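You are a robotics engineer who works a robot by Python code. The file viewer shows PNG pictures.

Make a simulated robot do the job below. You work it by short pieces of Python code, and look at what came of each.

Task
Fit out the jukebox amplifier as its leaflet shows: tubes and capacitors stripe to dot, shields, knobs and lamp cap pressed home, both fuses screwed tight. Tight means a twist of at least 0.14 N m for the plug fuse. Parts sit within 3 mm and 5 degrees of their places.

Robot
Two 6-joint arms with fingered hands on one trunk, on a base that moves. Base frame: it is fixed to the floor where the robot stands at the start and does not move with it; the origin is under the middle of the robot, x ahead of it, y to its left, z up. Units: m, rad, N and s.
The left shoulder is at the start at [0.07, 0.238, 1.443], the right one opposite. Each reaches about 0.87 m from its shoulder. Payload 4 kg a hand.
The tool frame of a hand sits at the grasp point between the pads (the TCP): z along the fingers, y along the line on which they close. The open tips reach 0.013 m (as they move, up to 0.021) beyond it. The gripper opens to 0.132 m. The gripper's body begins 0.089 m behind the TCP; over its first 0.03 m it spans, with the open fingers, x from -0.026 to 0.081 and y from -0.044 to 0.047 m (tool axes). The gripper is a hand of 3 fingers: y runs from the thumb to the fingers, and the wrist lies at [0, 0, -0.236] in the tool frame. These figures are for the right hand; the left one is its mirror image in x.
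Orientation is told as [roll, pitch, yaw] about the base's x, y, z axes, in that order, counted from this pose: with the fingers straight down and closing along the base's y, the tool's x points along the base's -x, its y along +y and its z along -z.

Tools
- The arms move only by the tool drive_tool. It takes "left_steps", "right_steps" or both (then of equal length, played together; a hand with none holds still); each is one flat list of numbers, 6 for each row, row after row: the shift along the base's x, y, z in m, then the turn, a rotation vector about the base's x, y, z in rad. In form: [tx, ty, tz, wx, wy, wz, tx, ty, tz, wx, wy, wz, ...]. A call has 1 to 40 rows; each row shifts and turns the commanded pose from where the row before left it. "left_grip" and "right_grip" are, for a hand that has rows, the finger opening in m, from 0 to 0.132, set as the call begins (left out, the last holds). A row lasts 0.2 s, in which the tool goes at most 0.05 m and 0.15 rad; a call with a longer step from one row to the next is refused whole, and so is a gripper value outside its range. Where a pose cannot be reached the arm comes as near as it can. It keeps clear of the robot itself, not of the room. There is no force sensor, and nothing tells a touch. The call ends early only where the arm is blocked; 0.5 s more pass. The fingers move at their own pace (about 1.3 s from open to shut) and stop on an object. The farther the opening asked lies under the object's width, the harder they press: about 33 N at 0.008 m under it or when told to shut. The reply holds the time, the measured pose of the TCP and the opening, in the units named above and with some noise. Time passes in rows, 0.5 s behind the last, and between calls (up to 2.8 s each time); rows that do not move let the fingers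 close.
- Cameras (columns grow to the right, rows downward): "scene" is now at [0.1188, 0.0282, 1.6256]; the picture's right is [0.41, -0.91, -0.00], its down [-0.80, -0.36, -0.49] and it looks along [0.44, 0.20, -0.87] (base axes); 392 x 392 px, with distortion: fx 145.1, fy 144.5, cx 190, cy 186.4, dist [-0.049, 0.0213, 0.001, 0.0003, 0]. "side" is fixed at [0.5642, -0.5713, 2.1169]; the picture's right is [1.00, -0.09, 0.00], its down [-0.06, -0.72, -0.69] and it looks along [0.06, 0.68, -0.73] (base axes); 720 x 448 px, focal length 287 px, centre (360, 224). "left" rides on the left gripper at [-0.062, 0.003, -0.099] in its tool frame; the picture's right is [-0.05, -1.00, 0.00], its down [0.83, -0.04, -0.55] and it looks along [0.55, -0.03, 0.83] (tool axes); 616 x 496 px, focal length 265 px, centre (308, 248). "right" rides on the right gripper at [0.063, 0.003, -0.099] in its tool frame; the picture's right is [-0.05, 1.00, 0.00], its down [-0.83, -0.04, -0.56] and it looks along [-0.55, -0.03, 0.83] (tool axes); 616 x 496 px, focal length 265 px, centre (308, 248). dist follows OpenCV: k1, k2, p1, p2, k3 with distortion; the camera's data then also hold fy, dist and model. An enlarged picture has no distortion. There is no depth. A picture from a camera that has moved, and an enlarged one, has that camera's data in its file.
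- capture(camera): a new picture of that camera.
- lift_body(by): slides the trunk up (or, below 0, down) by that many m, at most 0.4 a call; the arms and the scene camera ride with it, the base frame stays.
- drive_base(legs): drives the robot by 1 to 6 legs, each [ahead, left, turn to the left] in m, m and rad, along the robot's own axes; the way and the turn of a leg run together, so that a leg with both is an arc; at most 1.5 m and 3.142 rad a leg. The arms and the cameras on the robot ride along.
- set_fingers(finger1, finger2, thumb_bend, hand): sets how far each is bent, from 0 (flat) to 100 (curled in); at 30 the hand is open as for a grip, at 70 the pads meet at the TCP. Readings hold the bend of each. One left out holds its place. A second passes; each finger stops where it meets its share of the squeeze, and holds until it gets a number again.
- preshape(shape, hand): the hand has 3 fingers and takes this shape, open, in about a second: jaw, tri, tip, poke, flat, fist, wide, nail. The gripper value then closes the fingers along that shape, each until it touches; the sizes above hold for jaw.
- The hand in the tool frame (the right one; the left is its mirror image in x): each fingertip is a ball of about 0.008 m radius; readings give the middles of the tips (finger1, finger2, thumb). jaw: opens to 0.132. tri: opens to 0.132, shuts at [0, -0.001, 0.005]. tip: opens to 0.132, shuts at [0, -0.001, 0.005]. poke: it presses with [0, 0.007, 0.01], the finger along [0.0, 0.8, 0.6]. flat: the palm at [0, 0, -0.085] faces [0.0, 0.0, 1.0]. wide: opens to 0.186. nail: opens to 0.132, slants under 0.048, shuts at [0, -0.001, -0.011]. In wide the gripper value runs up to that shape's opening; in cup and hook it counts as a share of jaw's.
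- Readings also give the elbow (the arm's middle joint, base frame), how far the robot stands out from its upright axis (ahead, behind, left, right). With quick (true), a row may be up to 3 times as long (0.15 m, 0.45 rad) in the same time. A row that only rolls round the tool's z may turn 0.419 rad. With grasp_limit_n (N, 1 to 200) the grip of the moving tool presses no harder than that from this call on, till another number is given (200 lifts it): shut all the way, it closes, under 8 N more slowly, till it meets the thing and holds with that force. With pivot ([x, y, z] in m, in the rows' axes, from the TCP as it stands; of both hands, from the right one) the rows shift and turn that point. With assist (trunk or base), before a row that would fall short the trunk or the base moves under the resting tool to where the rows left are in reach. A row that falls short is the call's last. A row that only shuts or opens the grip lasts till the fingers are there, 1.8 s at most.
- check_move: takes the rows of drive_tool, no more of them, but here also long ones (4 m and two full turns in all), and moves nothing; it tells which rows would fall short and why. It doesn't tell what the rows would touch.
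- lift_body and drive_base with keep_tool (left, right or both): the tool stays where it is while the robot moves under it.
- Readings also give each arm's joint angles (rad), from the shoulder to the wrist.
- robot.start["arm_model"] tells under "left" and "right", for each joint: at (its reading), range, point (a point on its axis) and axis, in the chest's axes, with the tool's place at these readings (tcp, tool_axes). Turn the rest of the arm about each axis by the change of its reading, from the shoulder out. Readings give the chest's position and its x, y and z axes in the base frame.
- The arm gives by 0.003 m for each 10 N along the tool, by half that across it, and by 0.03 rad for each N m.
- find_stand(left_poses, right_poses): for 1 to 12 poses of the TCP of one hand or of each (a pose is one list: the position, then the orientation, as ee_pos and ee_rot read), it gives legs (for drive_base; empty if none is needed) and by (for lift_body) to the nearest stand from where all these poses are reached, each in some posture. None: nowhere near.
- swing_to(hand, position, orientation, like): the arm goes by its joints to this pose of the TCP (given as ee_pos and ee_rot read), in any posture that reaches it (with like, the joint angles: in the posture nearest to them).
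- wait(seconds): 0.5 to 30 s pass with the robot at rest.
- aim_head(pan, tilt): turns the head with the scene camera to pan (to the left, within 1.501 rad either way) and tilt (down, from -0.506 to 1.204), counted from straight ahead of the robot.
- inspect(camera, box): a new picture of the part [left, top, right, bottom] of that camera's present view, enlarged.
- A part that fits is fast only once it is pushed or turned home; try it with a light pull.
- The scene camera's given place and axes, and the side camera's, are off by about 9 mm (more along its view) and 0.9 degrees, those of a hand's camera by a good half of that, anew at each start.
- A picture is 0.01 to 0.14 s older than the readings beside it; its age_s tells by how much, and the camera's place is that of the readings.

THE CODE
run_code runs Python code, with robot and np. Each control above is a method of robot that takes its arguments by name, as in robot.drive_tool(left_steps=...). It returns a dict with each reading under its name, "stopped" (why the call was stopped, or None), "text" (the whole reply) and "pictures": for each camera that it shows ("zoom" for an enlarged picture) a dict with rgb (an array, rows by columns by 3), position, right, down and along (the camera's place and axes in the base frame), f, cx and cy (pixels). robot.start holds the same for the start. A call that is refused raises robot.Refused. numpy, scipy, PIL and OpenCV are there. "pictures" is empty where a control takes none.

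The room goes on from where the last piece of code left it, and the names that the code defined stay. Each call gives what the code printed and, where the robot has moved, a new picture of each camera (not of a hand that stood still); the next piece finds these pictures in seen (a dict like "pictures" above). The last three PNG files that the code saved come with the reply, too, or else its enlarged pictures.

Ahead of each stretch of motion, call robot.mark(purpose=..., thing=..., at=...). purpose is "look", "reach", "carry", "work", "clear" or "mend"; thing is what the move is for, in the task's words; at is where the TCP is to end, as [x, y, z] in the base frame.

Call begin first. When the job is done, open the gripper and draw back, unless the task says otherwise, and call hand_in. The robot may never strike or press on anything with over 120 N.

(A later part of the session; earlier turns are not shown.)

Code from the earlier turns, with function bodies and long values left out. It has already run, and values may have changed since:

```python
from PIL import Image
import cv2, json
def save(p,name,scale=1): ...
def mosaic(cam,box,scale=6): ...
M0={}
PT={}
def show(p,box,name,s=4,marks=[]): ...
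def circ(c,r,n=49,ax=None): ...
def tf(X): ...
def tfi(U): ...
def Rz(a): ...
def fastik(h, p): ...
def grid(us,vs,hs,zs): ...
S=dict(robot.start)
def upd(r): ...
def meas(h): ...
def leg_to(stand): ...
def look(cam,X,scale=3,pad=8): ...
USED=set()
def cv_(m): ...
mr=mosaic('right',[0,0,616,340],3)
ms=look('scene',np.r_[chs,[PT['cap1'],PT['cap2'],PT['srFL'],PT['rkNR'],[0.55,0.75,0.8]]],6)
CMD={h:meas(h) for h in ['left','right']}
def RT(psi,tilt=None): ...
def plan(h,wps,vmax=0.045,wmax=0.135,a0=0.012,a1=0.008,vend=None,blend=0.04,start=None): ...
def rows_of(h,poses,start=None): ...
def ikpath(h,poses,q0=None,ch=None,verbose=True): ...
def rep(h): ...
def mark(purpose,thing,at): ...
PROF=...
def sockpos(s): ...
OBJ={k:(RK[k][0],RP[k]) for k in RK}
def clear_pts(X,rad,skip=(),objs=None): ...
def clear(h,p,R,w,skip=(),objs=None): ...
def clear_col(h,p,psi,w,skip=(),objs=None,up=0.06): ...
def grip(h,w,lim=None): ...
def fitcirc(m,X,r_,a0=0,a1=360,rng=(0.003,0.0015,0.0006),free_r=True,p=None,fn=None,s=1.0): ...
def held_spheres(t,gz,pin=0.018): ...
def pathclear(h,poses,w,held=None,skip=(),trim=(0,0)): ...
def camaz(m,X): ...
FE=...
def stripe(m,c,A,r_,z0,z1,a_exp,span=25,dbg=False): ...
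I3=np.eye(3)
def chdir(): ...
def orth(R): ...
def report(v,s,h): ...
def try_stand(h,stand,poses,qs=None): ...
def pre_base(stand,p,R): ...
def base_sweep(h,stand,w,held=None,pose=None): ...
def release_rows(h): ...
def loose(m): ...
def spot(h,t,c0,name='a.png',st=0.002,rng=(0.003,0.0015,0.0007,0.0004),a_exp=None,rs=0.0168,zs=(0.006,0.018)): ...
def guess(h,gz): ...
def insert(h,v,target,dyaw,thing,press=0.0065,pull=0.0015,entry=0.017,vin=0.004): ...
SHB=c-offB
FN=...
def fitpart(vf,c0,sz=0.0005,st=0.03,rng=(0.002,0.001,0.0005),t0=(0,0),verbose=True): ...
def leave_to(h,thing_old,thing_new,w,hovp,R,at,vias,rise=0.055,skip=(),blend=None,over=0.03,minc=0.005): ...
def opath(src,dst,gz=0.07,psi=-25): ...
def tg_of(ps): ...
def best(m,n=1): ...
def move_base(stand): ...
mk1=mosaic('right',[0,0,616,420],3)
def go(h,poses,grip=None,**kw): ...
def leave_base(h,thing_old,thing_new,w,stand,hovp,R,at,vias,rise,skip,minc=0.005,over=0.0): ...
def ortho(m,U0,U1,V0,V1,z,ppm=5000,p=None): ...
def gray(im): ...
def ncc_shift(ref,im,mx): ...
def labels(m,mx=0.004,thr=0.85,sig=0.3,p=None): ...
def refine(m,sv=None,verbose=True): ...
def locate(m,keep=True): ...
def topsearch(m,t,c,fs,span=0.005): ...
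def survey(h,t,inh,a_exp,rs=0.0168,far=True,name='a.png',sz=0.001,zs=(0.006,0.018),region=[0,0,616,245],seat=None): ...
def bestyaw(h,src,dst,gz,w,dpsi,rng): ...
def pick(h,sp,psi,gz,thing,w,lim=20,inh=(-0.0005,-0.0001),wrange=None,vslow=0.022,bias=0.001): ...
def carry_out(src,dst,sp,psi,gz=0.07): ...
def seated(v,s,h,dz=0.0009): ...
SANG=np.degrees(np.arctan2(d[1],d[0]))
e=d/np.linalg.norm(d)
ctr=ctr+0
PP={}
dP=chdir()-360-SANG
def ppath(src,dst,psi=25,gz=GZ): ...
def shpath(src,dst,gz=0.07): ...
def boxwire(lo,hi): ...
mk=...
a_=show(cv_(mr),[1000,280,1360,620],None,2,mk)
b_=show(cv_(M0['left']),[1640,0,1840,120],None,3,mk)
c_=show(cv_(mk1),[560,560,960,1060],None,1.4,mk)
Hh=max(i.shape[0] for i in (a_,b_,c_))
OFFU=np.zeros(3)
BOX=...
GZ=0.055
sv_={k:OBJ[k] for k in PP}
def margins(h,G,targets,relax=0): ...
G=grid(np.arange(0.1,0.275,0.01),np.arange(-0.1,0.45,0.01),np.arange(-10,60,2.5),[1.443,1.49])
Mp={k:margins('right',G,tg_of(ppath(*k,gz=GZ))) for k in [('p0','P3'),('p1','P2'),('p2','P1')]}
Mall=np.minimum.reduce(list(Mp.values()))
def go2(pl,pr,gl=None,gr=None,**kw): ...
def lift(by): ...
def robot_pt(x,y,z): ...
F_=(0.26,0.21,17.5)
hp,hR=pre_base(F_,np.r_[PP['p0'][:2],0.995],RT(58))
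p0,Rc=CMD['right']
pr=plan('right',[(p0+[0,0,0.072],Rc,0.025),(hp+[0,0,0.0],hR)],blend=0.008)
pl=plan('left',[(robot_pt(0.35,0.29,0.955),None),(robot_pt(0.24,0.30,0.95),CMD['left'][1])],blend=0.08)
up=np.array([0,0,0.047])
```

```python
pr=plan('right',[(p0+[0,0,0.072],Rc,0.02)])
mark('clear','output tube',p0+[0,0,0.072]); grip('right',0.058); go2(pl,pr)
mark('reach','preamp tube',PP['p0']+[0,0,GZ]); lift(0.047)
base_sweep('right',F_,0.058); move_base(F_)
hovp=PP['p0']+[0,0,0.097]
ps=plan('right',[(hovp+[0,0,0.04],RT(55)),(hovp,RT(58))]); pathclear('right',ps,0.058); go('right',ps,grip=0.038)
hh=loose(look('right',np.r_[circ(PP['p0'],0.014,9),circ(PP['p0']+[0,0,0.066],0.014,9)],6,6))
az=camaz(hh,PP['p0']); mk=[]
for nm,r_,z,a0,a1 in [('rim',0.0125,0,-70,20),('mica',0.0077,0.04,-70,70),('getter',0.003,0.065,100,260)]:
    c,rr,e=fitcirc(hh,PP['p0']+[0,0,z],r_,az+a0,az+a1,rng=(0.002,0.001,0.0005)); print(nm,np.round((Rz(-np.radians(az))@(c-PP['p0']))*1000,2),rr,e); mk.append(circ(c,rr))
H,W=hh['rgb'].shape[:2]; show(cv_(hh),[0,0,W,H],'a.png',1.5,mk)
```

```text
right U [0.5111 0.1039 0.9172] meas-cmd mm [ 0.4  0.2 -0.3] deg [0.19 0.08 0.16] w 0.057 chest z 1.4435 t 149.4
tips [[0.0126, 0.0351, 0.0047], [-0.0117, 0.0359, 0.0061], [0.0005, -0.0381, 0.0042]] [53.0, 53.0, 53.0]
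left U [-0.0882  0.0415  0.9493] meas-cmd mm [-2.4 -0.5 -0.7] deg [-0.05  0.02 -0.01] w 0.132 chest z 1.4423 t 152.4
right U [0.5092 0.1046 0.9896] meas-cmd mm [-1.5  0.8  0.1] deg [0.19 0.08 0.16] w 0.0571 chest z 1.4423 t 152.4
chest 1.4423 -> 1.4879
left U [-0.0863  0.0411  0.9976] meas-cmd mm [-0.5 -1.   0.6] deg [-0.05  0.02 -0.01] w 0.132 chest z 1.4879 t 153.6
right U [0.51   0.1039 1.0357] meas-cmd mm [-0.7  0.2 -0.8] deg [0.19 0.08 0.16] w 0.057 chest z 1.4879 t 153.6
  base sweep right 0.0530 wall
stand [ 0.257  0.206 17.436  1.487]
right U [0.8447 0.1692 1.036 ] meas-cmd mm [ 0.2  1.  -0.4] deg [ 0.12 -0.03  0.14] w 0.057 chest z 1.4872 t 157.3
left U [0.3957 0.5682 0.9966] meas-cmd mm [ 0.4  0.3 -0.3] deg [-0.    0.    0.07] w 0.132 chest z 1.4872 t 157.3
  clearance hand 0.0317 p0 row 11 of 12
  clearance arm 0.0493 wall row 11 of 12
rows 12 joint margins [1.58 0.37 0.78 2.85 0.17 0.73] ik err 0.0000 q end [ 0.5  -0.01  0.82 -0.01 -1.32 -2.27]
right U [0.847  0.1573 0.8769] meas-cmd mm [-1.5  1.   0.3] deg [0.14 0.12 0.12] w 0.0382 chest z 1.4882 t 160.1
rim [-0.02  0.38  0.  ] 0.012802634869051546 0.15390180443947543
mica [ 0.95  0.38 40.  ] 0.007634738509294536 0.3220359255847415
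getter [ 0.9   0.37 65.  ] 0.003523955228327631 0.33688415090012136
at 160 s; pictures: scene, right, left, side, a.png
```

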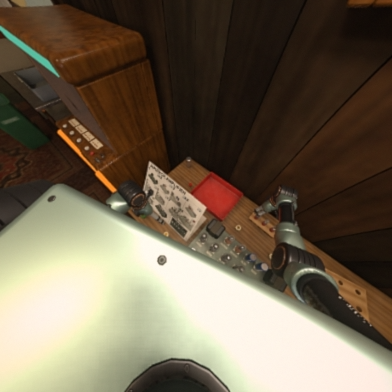

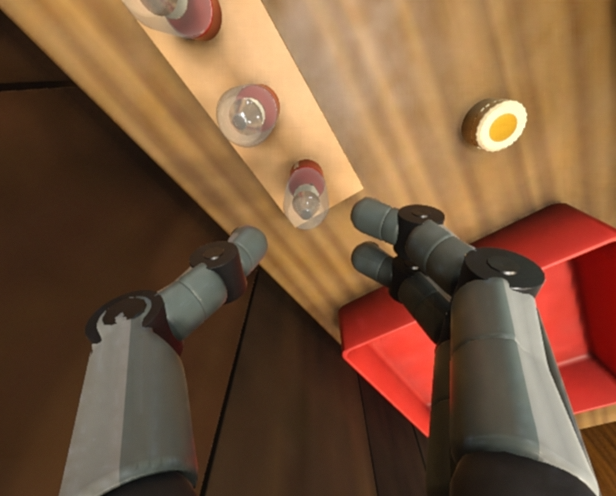

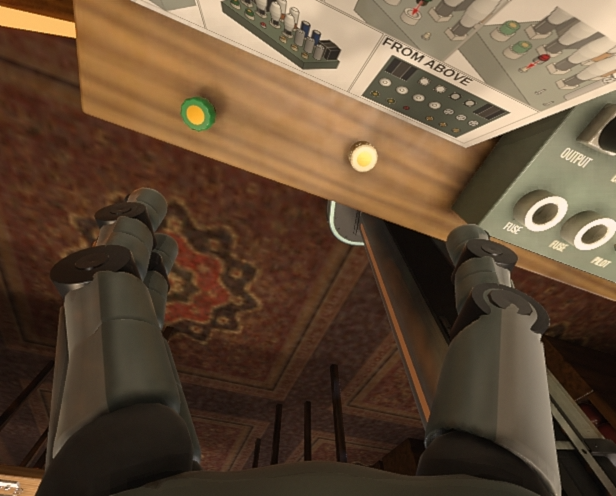

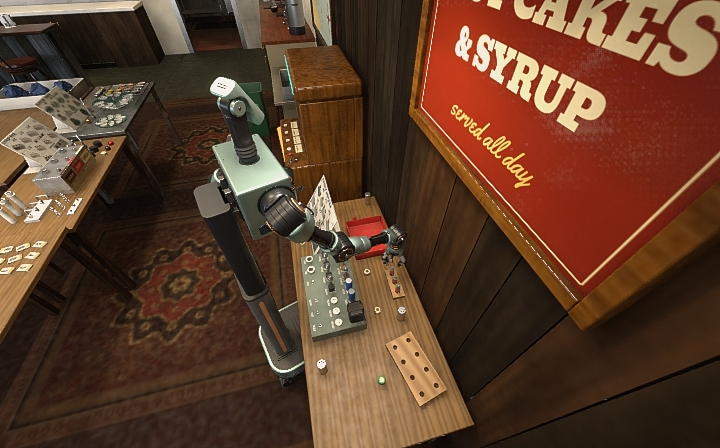

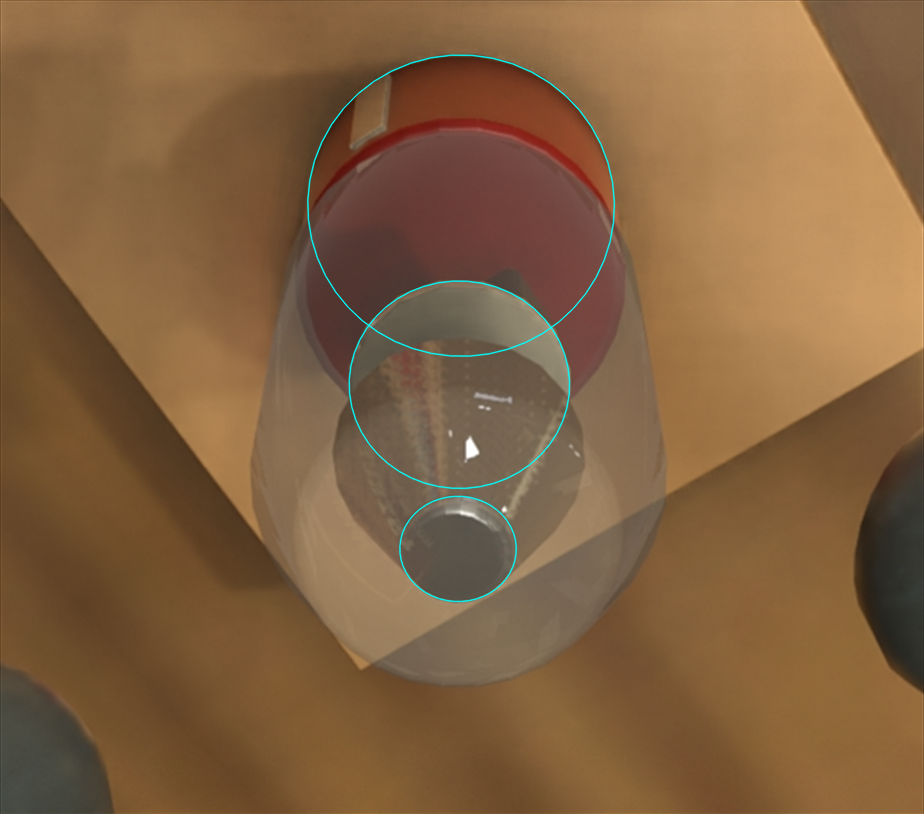

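```python
FE['pre']={'hand':[('rng',0.0125,0,-72,16),('near',0.0076,0.0384,60),('far',0.0031,0.0646,80)],'far':[('near',0.0122,0,80),('sil',0.0122,0.003,0.015)]}
sp=spot('right','pre',PP['p0'],a_exp=277,rs=0.0128,zs=(0.004,0.014),name='c.png')
ml2=loose(mosaic('left',[170,0,616,270],4))
save(ml2,'a.png')
zl=loose(mosaic('left',[350,30,520,150],6))
# straighten the leaflet's top view
src=np.float32([[(402-350),(56-30)],[(510-350),(110-30)],[(458-350),(137-30)],[(362-350),(97-30)]])*5.97
Hm=cv2.getPerspectiveTransform(src,np.float32([[60,120],[1360,120],[1360,850],[60,850]])); Image.fromarray(cv2.warpPerspective(zl['rgb'],Hm,(1420,950),flags=cv2.INTER_CUBIC)).save('b.png')
```

```text
fit mm:  ri/rng -0.01~0.04; ri/near 0.09~0.04; ri/far 0.08~0.03;
part - expected [ 0.07 -0.47  0.05] lean [0.03 0.01] tool-cmd [-0.69  0.76  0.84]
stripe (np.float64(277.5), np.float64(15.75))
at 160 s; pictures: c.png, a.png, b.png
```

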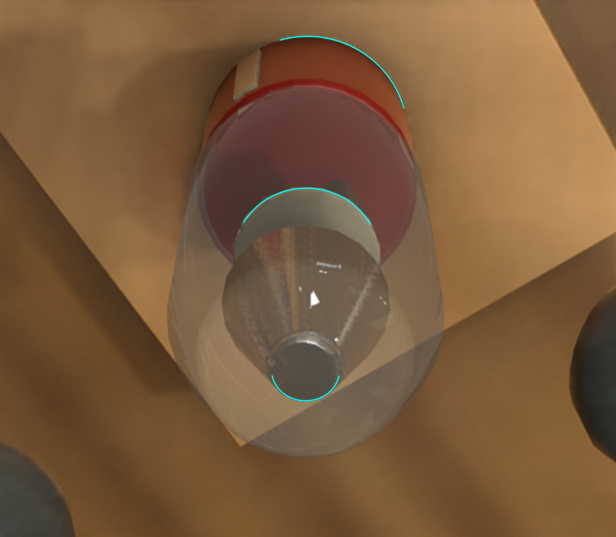

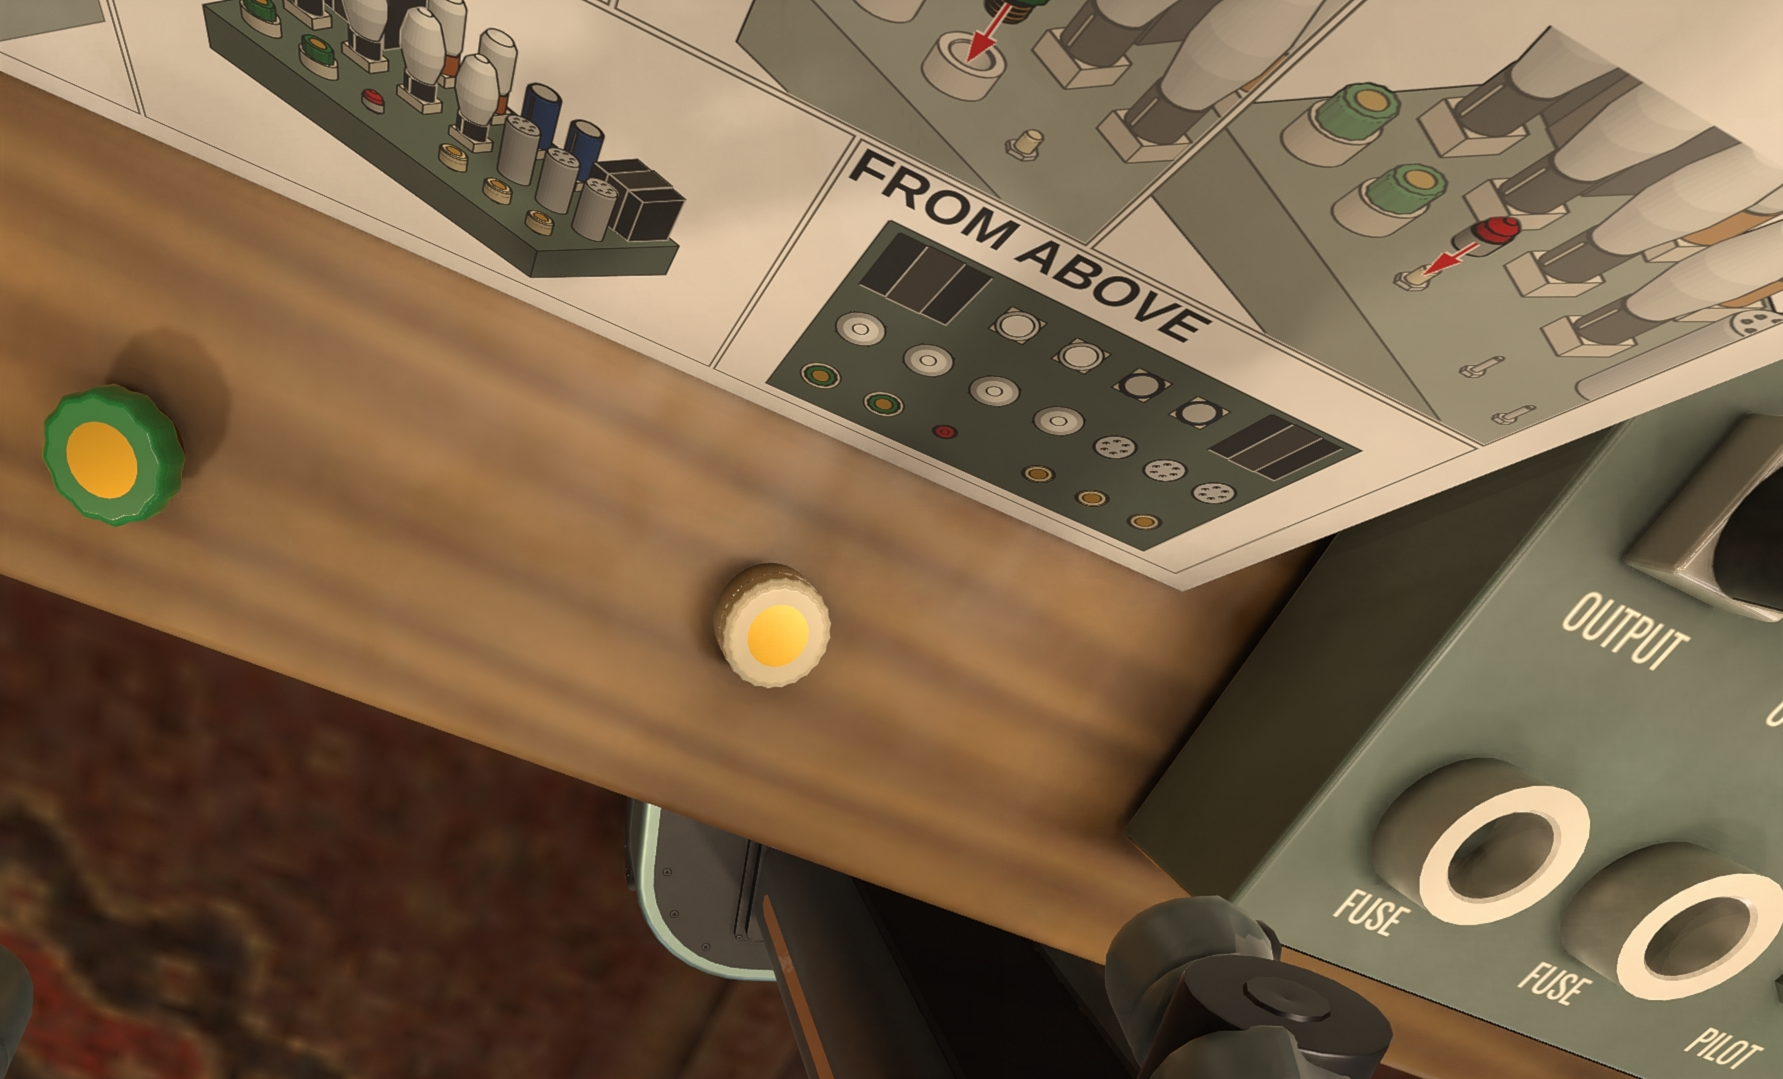

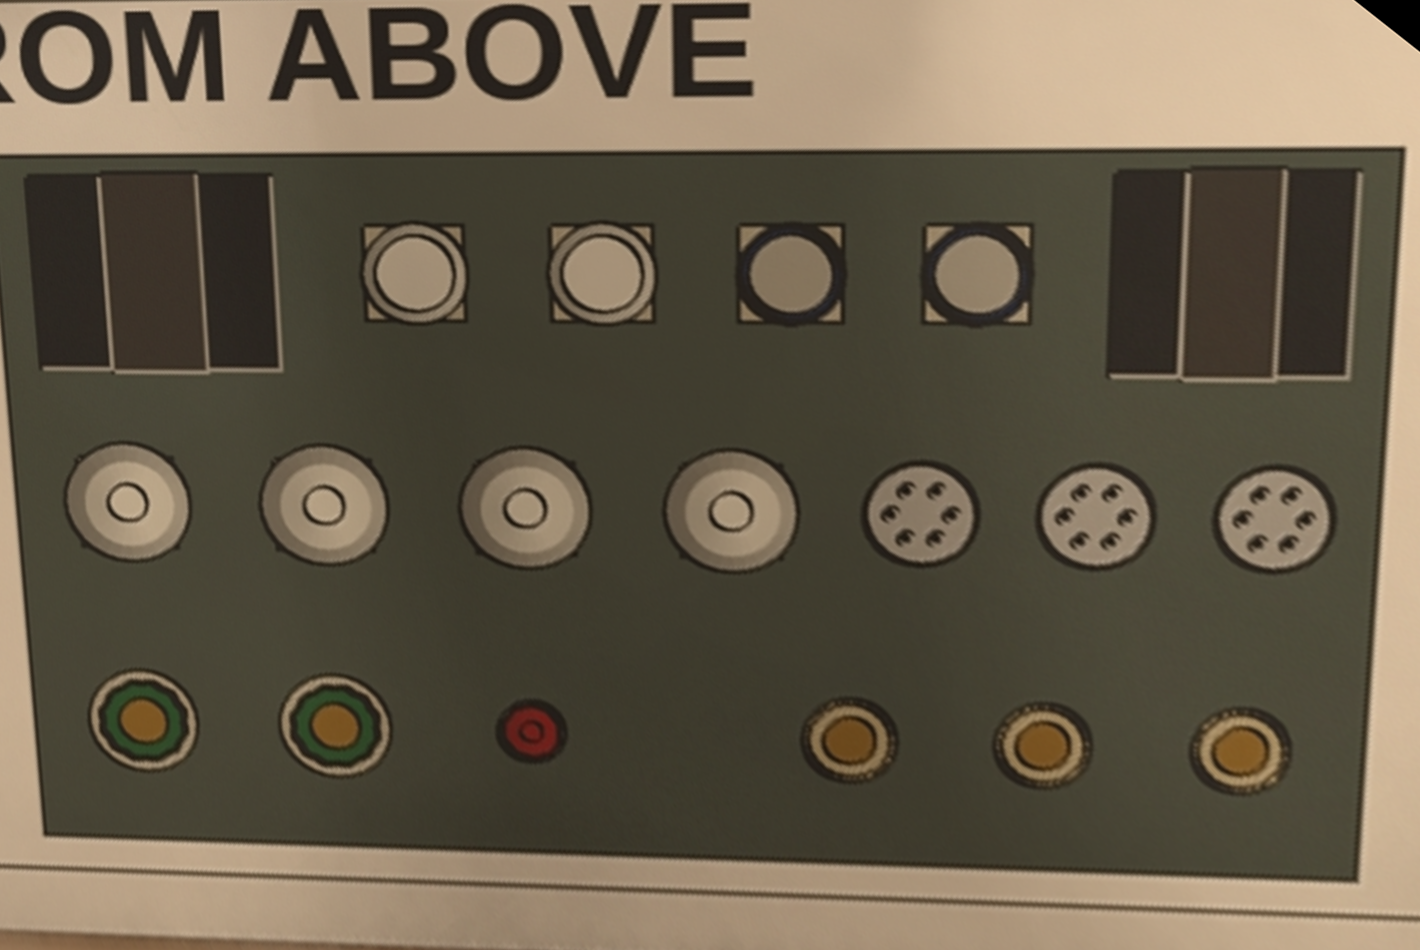

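```python
PROF['shield']=[(0.0195,0),(0.0195,0.089)]
def carry_pre(src,dst,sp,psi,gz=GZ,vias=None):
    hs=held_spheres('pre',gz,0.014); g=sp['c']+[0,0,gz]; hov=sockpos(dst)+[0,0,gz+0.018]; U1=tf(hov); PSI=psi+chdir()-360-SANG
    if PSI<-180: PSI+=360
    vs=vias or [tfi([0.64,-0.045,0.992]),tfi([0.53,U1[1]*0.8-0.01,0.992])]
    w=lambda g:[(g+[0,0,0.028],RT(psi),0.015),(g+tfi([-0.07,-0.03,0.125]),None)]+[(q,None) for q in vs]+[(hov+[0,0,0.035],RT(PSI)),(hov,RT(PSI))]
    bl=[0.005,0.06]+[0.05]*(len(vs)-1)+[0.025,0.02]
    o_=OBJ.pop(src); ps=plan('right',w(g),blend=bl,start=(g,RT(psi)))
    c1=min((clear_pts(hs[:,:3]@R.T+p,hs[:,3]) for p,R in ps[3:]),key=lambda t:t[0]); c2=min((clear('right',p,R,0.025) for p,R in ps),key=lambda t:t[0]); c3=clear_col('right',g,psi,0.037); print('clear',c1,c2,c3,'PSI',PSI)
    mm,em,Q=ikpath('right',[(g,RT(psi))]+ps); print('min q1',min(q[1] for q in Q)); pathclear('right',ps,0.025)
    if min(c1[0],c2[0])<0.007 or c3[0]<0.004 or mm.min()<0.03 or em>0.001: OBJ[src]=o_; raise RuntimeError('plan')
    g=pick('right',sp,psi,gz,'preamp tube',0.037,wrange=(0.012,0.026),inh=(-0.0003,0.0003))
    mark('carry','preamp tube',sockpos(dst)+[0,0,gz]); go('right',plan('right',w(g),blend=bl))
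    v=survey('right','pre',gz+0.0003,189.5,rs=0.0128,zs=(0.004,0.014),far='d'); report(v,sockpos(dst),'right'); return v
v=carry_pre('p0','P3',sp,58)
```

```text
clear (np.float64(0.013081044550719317), 'bandR') (np.float64(0.020639008465831176), 'bandR') (np.float64(0.025786012716149782), 'p1') PSI -29.35326002495762
rows 19 joint margins [0.19 0.39 0.2  2.2  0.23 0.73] ik err 0.0000 q end [-0.88  0.64  2.13  0.42 -1.17 -0.41]
min q1 -0.013035364871864479
  clearance hand 0.0206 bandR row 17 of 18
  clearance arm 0.0493 wall row 0 of 18
rows 4 joint margins [1.68 0.39 0.31 2.85 0.74 0.73] ik err 0.0000 q end [ 0.68 -0.01  0.34 -0.01 -1.03 -2.27]
right U [0.849  0.1568 0.8333] meas-cmd mm [-0.7  1.1 -1.4] deg [ 0.05 -0.03  0.06] w 0.0369 chest z 1.4882 t 161.2
right U [0.8489 0.1571 0.8335] meas-cmd mm [-0.8  1.4 -1.2] deg [ 0.05 -0.03  0.06] w 0.0186 chest z 1.4882 t 162.5
tips [[0.0119, 0.0179, 0.0052], [-0.0123, 0.0165, 0.005], [-0.0003, -0.0164, 0.0039]] [64.0, 65.0, 65.0]
rows 18 joint margins [0.19 0.39 0.2  2.2  0.23 0.73] ik err 0.0000 q end [-0.88  0.64  2.13  0.42 -1.17 -0.41]
right U [ 0.5111 -0.0699  0.9187] meas-cmd mm [1.4 0.9 0.2] deg [-0.07  0.23  0.09] w 0.0179 chest z 1.4868 t 167.4
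right matched 12 of 23 shift mm [ 2.18 -0.75]
  refine right 21 dv [-1.54 -0.08  1.27 -0.15  0.51  0.66] rms 0.20
  refine scene 2 dv [ 0.03  0.13 -0.09 -0.54  0.21  0.13] rms 0.07
  fit mm:  ri/rng -0.01~0.05; ri/near 0.25~0.06; ri/far 0.02~0.03; si/near 0.02~0.22; si/sil -0.10~0.09;
stripe hand 184.44 14.12 scene 179.44 9.62
base-socket [ 0.04  2.17 18.68] lean [2.45 1.44] tool-cmd [1.09 0.44 0.4 ] in hand [ 1.61  1.11 54.72]
at 167 s; pictures: scene, right, side, a.png
```

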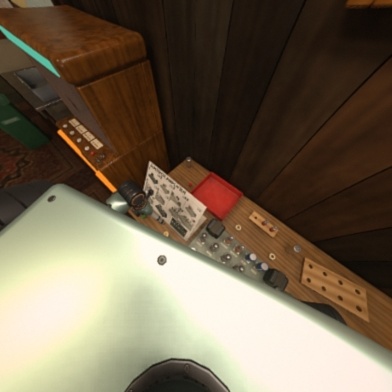

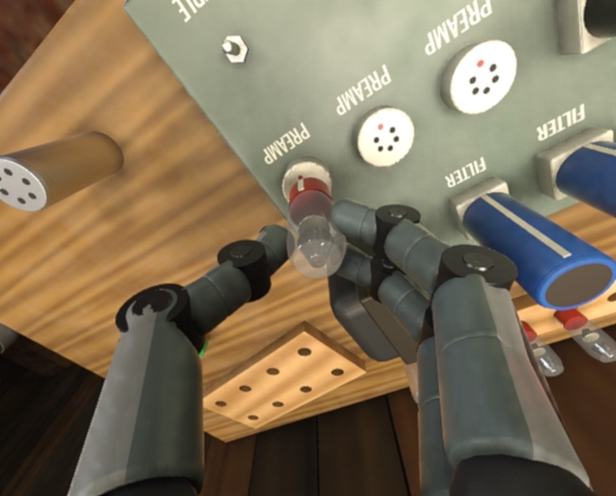

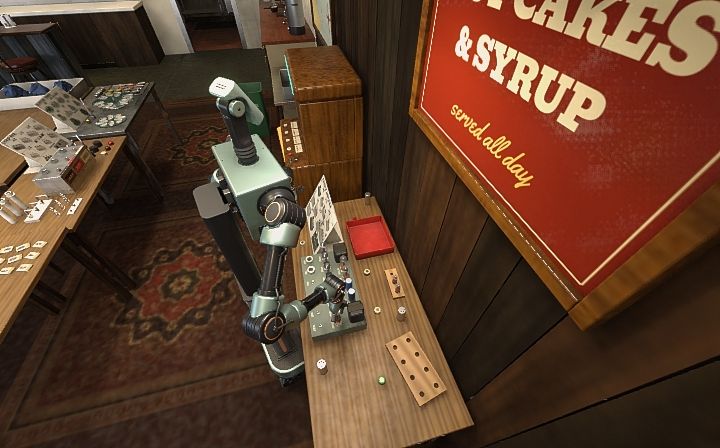

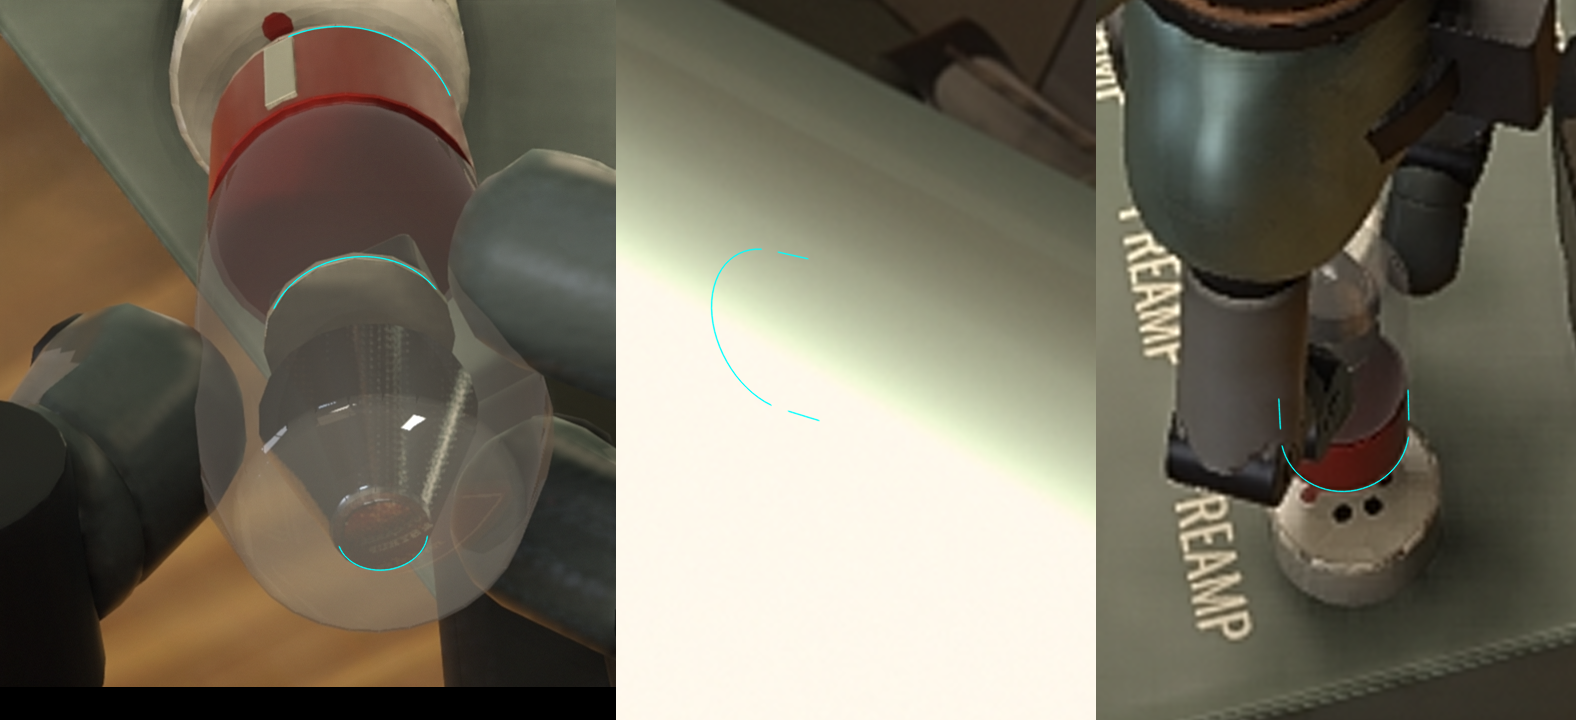

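```python
import inspect as _i
print({k:(o[0],np.round(tf(o[1]),4).tolist()) for k,o in OBJ.items()})
print(BOX)
print({k:np.round(tf(p),4).tolist() for k,p in PT.items()})
print(USED)
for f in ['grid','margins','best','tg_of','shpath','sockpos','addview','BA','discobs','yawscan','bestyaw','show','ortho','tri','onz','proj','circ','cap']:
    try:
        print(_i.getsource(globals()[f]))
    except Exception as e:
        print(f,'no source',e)
```

```text
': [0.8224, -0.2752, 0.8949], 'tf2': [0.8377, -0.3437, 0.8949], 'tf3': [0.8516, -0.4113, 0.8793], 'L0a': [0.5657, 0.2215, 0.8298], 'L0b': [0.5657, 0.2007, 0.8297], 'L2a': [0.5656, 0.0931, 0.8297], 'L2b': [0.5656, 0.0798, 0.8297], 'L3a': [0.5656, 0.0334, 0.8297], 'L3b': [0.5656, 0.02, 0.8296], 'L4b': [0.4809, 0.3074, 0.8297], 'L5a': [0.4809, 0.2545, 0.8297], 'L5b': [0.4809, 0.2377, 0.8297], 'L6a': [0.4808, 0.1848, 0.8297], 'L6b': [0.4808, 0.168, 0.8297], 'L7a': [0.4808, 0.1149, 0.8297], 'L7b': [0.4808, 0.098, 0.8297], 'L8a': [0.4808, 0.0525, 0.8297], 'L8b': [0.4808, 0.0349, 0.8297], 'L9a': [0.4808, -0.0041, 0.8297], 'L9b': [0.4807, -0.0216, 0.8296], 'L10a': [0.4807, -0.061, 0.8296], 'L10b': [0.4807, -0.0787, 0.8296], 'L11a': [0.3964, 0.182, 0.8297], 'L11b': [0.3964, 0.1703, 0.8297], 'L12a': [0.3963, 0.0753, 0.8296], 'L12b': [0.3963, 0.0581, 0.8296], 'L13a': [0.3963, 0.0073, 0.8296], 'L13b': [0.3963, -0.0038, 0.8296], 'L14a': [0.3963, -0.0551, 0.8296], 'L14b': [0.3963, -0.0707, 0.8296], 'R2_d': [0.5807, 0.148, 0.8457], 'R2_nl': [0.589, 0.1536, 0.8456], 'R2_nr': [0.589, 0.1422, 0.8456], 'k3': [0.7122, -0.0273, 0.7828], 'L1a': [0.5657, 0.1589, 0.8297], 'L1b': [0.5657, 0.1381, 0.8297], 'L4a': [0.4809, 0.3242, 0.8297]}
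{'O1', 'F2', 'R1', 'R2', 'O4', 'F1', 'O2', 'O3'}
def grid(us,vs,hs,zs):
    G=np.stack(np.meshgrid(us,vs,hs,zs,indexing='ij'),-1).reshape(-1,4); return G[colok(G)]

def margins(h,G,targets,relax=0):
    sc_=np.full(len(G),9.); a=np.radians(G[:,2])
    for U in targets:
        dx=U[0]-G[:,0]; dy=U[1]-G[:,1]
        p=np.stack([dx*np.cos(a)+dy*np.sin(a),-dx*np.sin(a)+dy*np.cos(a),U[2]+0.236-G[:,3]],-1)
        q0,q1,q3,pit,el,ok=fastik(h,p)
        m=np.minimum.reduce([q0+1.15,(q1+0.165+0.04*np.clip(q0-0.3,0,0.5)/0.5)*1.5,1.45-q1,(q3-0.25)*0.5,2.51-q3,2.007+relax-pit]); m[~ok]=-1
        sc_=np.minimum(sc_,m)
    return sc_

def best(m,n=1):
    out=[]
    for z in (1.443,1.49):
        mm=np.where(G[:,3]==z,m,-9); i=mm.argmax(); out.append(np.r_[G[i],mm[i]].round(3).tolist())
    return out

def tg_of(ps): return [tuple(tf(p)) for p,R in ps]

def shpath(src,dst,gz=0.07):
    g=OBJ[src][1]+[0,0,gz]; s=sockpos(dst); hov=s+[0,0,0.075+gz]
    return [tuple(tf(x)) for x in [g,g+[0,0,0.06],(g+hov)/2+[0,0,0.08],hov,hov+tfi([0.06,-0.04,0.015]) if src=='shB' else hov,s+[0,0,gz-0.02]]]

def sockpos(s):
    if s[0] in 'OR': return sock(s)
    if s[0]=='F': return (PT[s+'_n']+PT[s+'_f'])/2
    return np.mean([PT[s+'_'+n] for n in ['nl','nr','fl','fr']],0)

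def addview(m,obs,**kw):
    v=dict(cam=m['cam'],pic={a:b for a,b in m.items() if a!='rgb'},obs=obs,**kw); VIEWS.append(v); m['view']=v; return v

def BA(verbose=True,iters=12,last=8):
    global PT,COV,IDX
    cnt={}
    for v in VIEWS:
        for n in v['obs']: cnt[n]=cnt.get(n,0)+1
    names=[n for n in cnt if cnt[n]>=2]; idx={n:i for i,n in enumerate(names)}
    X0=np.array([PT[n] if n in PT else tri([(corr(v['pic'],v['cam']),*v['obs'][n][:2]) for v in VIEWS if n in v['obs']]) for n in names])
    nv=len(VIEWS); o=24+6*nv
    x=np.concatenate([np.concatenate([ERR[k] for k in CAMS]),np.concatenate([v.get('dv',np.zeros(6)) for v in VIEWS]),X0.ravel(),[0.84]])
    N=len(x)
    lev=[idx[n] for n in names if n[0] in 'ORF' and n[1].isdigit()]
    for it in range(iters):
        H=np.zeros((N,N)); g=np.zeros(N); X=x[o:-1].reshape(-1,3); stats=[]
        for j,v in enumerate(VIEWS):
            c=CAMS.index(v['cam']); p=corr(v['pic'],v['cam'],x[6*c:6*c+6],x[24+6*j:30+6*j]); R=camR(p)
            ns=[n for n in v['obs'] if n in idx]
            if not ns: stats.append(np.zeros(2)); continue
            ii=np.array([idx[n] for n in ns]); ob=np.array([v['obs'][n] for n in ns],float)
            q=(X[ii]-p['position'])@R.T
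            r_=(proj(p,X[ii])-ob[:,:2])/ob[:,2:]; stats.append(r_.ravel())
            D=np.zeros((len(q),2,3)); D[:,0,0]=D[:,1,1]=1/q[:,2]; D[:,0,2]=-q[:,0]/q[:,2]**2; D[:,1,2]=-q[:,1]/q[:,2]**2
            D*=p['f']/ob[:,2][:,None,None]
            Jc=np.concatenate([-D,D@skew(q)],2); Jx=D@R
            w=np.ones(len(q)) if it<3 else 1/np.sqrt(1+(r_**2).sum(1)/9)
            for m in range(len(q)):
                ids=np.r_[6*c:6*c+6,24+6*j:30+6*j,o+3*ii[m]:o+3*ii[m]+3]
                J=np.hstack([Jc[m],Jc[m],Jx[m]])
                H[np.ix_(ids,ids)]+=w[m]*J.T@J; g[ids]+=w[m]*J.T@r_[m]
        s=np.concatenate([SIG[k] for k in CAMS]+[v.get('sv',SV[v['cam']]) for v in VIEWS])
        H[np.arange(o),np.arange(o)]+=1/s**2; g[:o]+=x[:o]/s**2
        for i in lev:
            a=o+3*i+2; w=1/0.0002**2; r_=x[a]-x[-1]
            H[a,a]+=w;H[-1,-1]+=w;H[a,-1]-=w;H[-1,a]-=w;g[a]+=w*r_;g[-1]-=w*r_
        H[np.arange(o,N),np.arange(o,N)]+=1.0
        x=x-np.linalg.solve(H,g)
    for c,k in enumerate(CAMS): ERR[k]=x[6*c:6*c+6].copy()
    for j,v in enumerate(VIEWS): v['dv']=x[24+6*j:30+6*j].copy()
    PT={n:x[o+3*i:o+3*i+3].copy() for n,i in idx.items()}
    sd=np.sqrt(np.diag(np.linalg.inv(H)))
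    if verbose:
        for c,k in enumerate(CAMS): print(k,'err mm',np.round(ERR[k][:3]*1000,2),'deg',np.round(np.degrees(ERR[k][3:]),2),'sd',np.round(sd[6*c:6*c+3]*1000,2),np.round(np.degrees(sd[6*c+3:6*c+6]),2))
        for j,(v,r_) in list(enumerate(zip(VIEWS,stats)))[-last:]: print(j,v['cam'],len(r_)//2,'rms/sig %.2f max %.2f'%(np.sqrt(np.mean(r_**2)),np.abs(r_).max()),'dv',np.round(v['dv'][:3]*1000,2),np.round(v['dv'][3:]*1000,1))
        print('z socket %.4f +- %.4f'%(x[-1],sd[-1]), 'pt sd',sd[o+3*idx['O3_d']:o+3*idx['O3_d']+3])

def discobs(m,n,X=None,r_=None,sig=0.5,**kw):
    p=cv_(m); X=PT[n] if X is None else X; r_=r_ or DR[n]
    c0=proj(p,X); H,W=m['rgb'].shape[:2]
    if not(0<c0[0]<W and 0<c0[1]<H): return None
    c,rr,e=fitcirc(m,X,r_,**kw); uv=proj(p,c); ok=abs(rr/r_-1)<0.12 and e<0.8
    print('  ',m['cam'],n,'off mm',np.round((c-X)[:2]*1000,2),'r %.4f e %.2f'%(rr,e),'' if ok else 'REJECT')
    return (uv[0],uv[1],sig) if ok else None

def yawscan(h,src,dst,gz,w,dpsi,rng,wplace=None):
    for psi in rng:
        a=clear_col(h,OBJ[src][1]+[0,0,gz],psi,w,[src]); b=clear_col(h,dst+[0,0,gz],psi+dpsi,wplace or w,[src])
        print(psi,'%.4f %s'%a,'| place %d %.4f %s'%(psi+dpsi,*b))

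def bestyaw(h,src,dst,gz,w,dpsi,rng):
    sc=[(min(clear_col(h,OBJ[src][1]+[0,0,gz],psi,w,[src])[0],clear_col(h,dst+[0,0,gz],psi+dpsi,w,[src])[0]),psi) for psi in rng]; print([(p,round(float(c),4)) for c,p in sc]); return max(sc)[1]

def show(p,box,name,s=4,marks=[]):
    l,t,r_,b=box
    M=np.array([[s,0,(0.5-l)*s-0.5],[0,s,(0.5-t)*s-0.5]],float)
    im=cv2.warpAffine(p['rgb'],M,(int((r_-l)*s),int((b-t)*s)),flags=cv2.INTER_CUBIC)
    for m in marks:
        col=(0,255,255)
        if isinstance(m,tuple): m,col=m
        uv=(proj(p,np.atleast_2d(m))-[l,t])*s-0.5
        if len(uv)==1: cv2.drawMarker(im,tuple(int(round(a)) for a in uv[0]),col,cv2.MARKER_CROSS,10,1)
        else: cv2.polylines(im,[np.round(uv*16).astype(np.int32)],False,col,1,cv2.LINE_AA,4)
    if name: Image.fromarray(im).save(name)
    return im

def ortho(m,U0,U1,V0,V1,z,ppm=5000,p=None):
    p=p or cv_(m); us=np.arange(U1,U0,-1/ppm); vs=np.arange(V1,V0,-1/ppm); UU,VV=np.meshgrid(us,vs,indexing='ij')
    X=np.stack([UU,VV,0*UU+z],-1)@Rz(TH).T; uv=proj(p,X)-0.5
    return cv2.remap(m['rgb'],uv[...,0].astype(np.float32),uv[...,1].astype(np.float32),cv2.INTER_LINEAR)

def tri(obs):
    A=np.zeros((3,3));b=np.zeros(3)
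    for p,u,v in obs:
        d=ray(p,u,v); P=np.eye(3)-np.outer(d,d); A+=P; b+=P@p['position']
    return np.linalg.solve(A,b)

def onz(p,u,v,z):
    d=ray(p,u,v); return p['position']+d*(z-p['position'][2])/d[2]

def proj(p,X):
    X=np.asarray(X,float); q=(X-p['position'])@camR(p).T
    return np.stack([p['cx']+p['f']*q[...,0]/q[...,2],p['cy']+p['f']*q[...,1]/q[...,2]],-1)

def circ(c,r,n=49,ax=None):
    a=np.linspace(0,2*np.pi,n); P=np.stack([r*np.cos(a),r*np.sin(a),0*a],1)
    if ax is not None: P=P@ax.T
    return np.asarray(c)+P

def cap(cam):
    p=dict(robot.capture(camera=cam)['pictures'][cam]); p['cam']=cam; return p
at 167 s; pictures: none, as the robot has not moved
```

```python
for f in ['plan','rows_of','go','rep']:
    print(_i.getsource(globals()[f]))
print({k:(o[0],np.round(tf(o[1]),4).tolist()) for k,o in OBJ.items()})
print(BOX,OFFU)
print({k:np.round(tf(p),4).tolist() for k,p in PT.items() if not (k[0] in 'LORFP' and k[1].isdigit())})
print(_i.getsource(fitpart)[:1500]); print(FN.keys())
```

```text
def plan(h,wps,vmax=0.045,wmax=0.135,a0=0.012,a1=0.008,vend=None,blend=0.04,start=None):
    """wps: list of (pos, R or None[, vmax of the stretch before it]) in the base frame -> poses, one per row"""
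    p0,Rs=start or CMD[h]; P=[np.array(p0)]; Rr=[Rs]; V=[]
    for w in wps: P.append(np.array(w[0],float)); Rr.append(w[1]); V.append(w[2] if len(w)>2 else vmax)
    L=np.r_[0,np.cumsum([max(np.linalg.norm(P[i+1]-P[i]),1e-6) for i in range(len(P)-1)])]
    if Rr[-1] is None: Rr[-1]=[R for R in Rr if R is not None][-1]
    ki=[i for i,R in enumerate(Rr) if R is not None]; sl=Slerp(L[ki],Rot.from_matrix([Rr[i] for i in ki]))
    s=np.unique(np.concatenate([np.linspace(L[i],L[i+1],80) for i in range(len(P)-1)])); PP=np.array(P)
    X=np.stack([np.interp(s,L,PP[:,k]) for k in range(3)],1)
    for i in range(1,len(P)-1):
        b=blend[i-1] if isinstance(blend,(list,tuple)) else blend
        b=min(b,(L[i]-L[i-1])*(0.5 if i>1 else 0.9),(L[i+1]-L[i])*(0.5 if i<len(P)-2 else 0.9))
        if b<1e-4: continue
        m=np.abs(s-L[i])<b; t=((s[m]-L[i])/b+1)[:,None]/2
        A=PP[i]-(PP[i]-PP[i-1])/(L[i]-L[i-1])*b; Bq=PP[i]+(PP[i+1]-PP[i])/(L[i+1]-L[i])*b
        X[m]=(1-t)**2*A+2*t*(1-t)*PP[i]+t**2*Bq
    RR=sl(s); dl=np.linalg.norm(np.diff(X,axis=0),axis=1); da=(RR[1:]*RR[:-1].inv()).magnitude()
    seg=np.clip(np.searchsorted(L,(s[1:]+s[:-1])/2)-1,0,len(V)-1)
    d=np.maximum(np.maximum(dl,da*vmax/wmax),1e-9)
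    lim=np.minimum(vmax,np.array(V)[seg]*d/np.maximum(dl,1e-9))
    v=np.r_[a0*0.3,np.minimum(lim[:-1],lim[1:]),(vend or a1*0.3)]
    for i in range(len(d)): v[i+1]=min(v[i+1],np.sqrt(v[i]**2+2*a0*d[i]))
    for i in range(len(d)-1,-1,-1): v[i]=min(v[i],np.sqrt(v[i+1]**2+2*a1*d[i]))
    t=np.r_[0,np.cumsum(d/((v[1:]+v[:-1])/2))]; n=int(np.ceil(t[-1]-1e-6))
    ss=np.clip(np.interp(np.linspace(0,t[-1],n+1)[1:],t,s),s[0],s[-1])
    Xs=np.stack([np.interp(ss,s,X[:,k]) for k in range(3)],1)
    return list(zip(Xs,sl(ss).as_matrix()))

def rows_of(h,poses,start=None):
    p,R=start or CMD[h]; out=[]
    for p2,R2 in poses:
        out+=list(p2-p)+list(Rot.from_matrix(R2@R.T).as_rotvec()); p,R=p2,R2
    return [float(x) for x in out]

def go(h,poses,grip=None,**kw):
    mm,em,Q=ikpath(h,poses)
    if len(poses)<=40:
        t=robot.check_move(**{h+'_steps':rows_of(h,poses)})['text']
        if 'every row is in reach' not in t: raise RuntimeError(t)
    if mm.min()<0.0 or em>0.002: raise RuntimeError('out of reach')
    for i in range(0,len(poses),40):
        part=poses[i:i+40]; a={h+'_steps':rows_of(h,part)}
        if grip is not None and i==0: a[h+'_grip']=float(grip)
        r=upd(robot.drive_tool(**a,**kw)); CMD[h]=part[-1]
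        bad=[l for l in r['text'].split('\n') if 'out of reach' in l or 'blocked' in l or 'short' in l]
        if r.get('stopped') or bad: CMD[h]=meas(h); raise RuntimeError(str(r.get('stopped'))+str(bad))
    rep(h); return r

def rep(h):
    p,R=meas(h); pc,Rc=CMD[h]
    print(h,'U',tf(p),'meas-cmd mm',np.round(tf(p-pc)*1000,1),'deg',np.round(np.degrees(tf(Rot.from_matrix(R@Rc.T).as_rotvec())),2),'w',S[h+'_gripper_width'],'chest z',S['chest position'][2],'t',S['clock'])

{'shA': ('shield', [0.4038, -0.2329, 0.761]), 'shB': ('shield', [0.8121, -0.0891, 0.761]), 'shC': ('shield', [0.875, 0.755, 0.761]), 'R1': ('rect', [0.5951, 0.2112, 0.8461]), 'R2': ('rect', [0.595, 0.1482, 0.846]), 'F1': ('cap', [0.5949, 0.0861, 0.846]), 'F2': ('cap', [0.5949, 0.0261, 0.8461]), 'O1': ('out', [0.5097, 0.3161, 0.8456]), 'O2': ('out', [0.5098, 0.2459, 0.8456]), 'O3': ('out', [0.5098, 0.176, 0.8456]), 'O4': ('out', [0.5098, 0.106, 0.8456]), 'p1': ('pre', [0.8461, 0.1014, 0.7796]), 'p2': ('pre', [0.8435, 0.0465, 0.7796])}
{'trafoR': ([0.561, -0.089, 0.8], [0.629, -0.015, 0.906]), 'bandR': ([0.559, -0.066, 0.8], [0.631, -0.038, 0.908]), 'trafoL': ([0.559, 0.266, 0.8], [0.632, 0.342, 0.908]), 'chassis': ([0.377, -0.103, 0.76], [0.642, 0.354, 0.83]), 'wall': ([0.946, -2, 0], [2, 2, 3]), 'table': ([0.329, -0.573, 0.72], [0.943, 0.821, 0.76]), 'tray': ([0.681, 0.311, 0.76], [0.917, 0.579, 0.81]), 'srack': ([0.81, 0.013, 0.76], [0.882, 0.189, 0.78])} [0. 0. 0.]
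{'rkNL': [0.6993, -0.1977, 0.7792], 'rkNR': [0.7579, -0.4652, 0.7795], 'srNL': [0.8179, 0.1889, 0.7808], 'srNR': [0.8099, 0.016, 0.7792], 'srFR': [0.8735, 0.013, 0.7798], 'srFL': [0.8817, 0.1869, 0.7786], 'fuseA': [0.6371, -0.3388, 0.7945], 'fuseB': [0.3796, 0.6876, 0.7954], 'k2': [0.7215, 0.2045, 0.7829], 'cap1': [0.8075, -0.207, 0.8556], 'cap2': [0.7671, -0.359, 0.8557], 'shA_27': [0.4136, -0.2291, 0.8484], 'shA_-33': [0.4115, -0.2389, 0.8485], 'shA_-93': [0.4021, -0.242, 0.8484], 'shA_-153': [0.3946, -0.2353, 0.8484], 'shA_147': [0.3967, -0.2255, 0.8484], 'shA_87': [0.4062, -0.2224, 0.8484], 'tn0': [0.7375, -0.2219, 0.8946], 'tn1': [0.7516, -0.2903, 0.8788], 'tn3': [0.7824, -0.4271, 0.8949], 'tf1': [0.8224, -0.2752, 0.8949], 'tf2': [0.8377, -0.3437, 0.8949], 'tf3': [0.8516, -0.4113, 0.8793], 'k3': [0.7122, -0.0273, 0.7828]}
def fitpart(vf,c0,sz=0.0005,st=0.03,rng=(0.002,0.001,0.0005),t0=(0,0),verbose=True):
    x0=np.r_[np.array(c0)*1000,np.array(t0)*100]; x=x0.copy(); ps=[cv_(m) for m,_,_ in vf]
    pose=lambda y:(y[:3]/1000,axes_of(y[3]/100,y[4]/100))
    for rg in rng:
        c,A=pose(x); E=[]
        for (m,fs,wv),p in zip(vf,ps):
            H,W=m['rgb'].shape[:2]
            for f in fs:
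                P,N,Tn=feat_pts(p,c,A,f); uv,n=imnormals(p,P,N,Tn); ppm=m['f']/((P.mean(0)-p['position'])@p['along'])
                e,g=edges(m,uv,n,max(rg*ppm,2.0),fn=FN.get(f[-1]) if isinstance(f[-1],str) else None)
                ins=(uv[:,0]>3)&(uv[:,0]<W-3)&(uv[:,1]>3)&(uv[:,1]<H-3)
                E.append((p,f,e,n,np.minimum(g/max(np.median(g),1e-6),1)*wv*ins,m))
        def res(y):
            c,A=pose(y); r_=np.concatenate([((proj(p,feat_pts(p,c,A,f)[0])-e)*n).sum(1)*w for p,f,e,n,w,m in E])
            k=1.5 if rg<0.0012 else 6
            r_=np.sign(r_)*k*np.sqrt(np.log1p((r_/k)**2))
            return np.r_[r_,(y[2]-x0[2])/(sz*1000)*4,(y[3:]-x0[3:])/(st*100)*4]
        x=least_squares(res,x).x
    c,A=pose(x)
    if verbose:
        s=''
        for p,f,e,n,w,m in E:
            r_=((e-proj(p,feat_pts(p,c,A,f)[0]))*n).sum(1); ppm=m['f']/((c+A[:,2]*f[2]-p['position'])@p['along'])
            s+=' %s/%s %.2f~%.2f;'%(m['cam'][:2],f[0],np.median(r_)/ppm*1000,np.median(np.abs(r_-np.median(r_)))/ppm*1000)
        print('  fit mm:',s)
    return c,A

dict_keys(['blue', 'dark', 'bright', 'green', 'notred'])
at 167 s; pictures: none, as the robot has not moved
```

```python
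v2_=survey('right','pre',GZ+0.0003,185,rs=0.0128,zs=(0.004,0.014),far='d'); report(v2_,sockpos('P3'),'right'); report(v,sockpos('P3'),'right'); print(chdir(), v['stripe'], v2_['stripe'])
```

```text
right matched 17 of 23 shift mm [ 2.18 -0.75]
  refine right 26 dv [-1.62 -0.1   1.35 -0.1   0.99  0.81] rms 0.35
  refine scene 2 dv [ 0.03  0.13 -0.09 -0.54  0.21  0.13] rms 0.07
  fit mm:  ri/rng -0.01~0.05; ri/near 0.25~0.06; ri/far 0.02~0.03; si/near 0.02~0.22; si/sil -0.17~0.17;
stripe hand 184.44 14.12 scene 173.56 5.62
base-socket [ 0.05  2.17 18.64] lean [2.42 1.43] tool-cmd [1.1  0.42 0.31] in hand [ 1.62  1.11 54.68]
base-socket [ 0.04  2.17 18.68] lean [2.45 1.44] tool-cmd [1.09 0.44 0.4 ] in hand [ 1.61  1.11 54.72]
189.52262280795384 (np.float64(184.44), np.float64(14.12)) (np.float64(184.44), np.float64(14.12))
at 167 s; pictures: a.png
```

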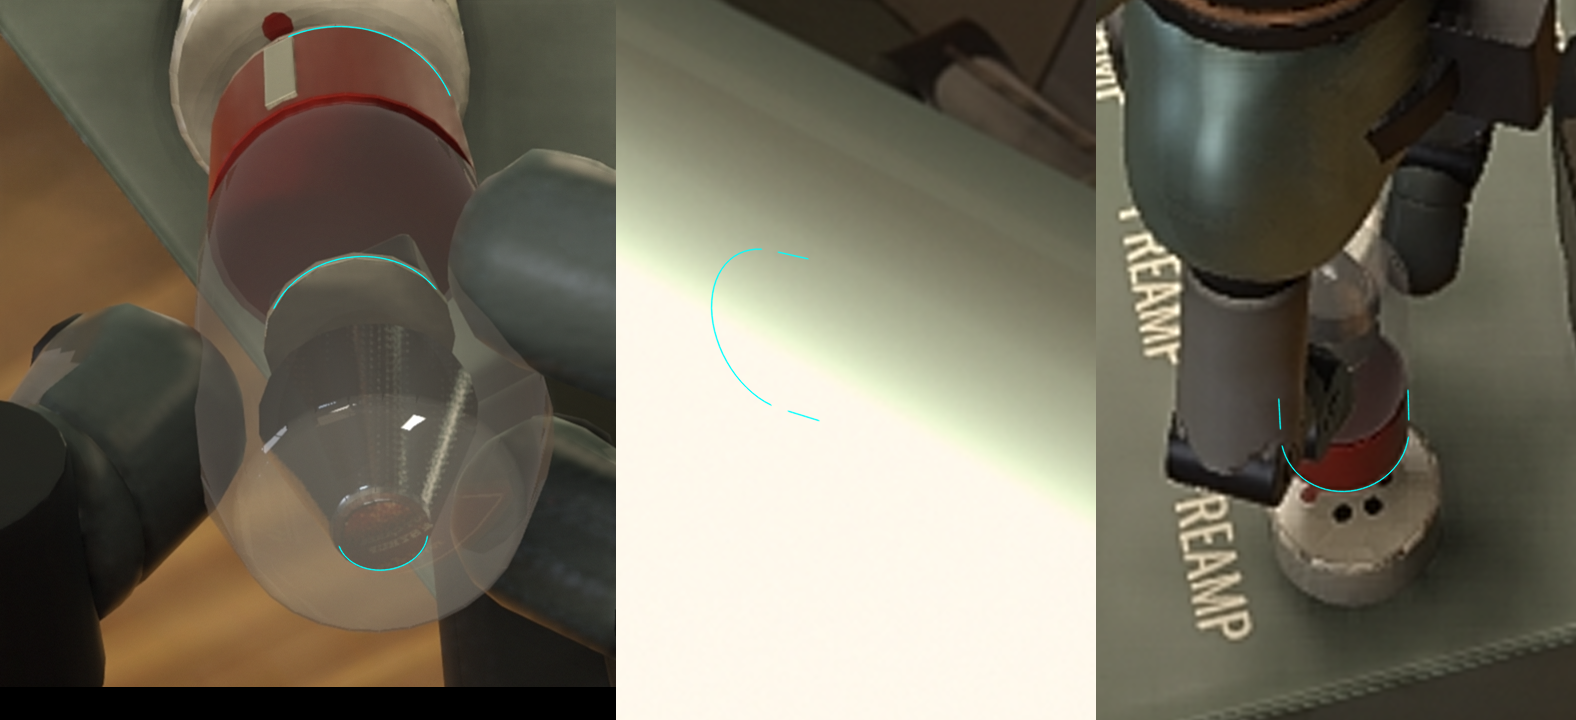

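```python
seat,Rs=insert('right',v,sockpos('P3'),5.4,'preamp tube',entry=0.0162)
v=survey('right','pre',GZ,189.5,rs=0.0128,zs=(0.004,0.014),far='d',sz=0.003,seat=sockpos('P3')); report(v,sockpos('P3'),'right'); seated(v,sockpos('P3'),'right')
```

```text
rows 13 joint margins [0.23 0.99 0.38 2.43 0.83 2.43] ik err 0.0000 q end [-0.89  0.62  2.07  0.42 -1.07 -0.54]
right U [ 0.5091 -0.0732  0.8988] meas-cmd mm [ 0.4  0.8 -2.9] deg [ 0.08 -0.14 -0.04] w 0.0185 chest z 1.4866 t 170.4
right matched 12 of 18 shift mm [ 0.43 -0.71]
  refine right 22 dv [-0.2   0.53  0.9   1.    0.58  0.  ] rms 0.25
  refine scene 2 dv [ 0.03  0.12 -0.09 -0.5   0.2   0.11] rms 0.06
  fit mm:  ri/rng 0.01~0.08; ri/near 0.07~0.05; ri/far 0.05~0.06; si/near 0.54~0.08; si/sil 0.34~0.17;
stripe hand 189.94 14.12 scene 178.38 6.5
base-socket [-0.01  0.14 -0.06] lean [-0.39 -0.25] tool-cmd [ 0.54 -0.11 -2.37] in hand [ 2.26  1.03 53.9 ]
SEATED and holds
at 170 s; pictures: scene, right, side, a.png
```

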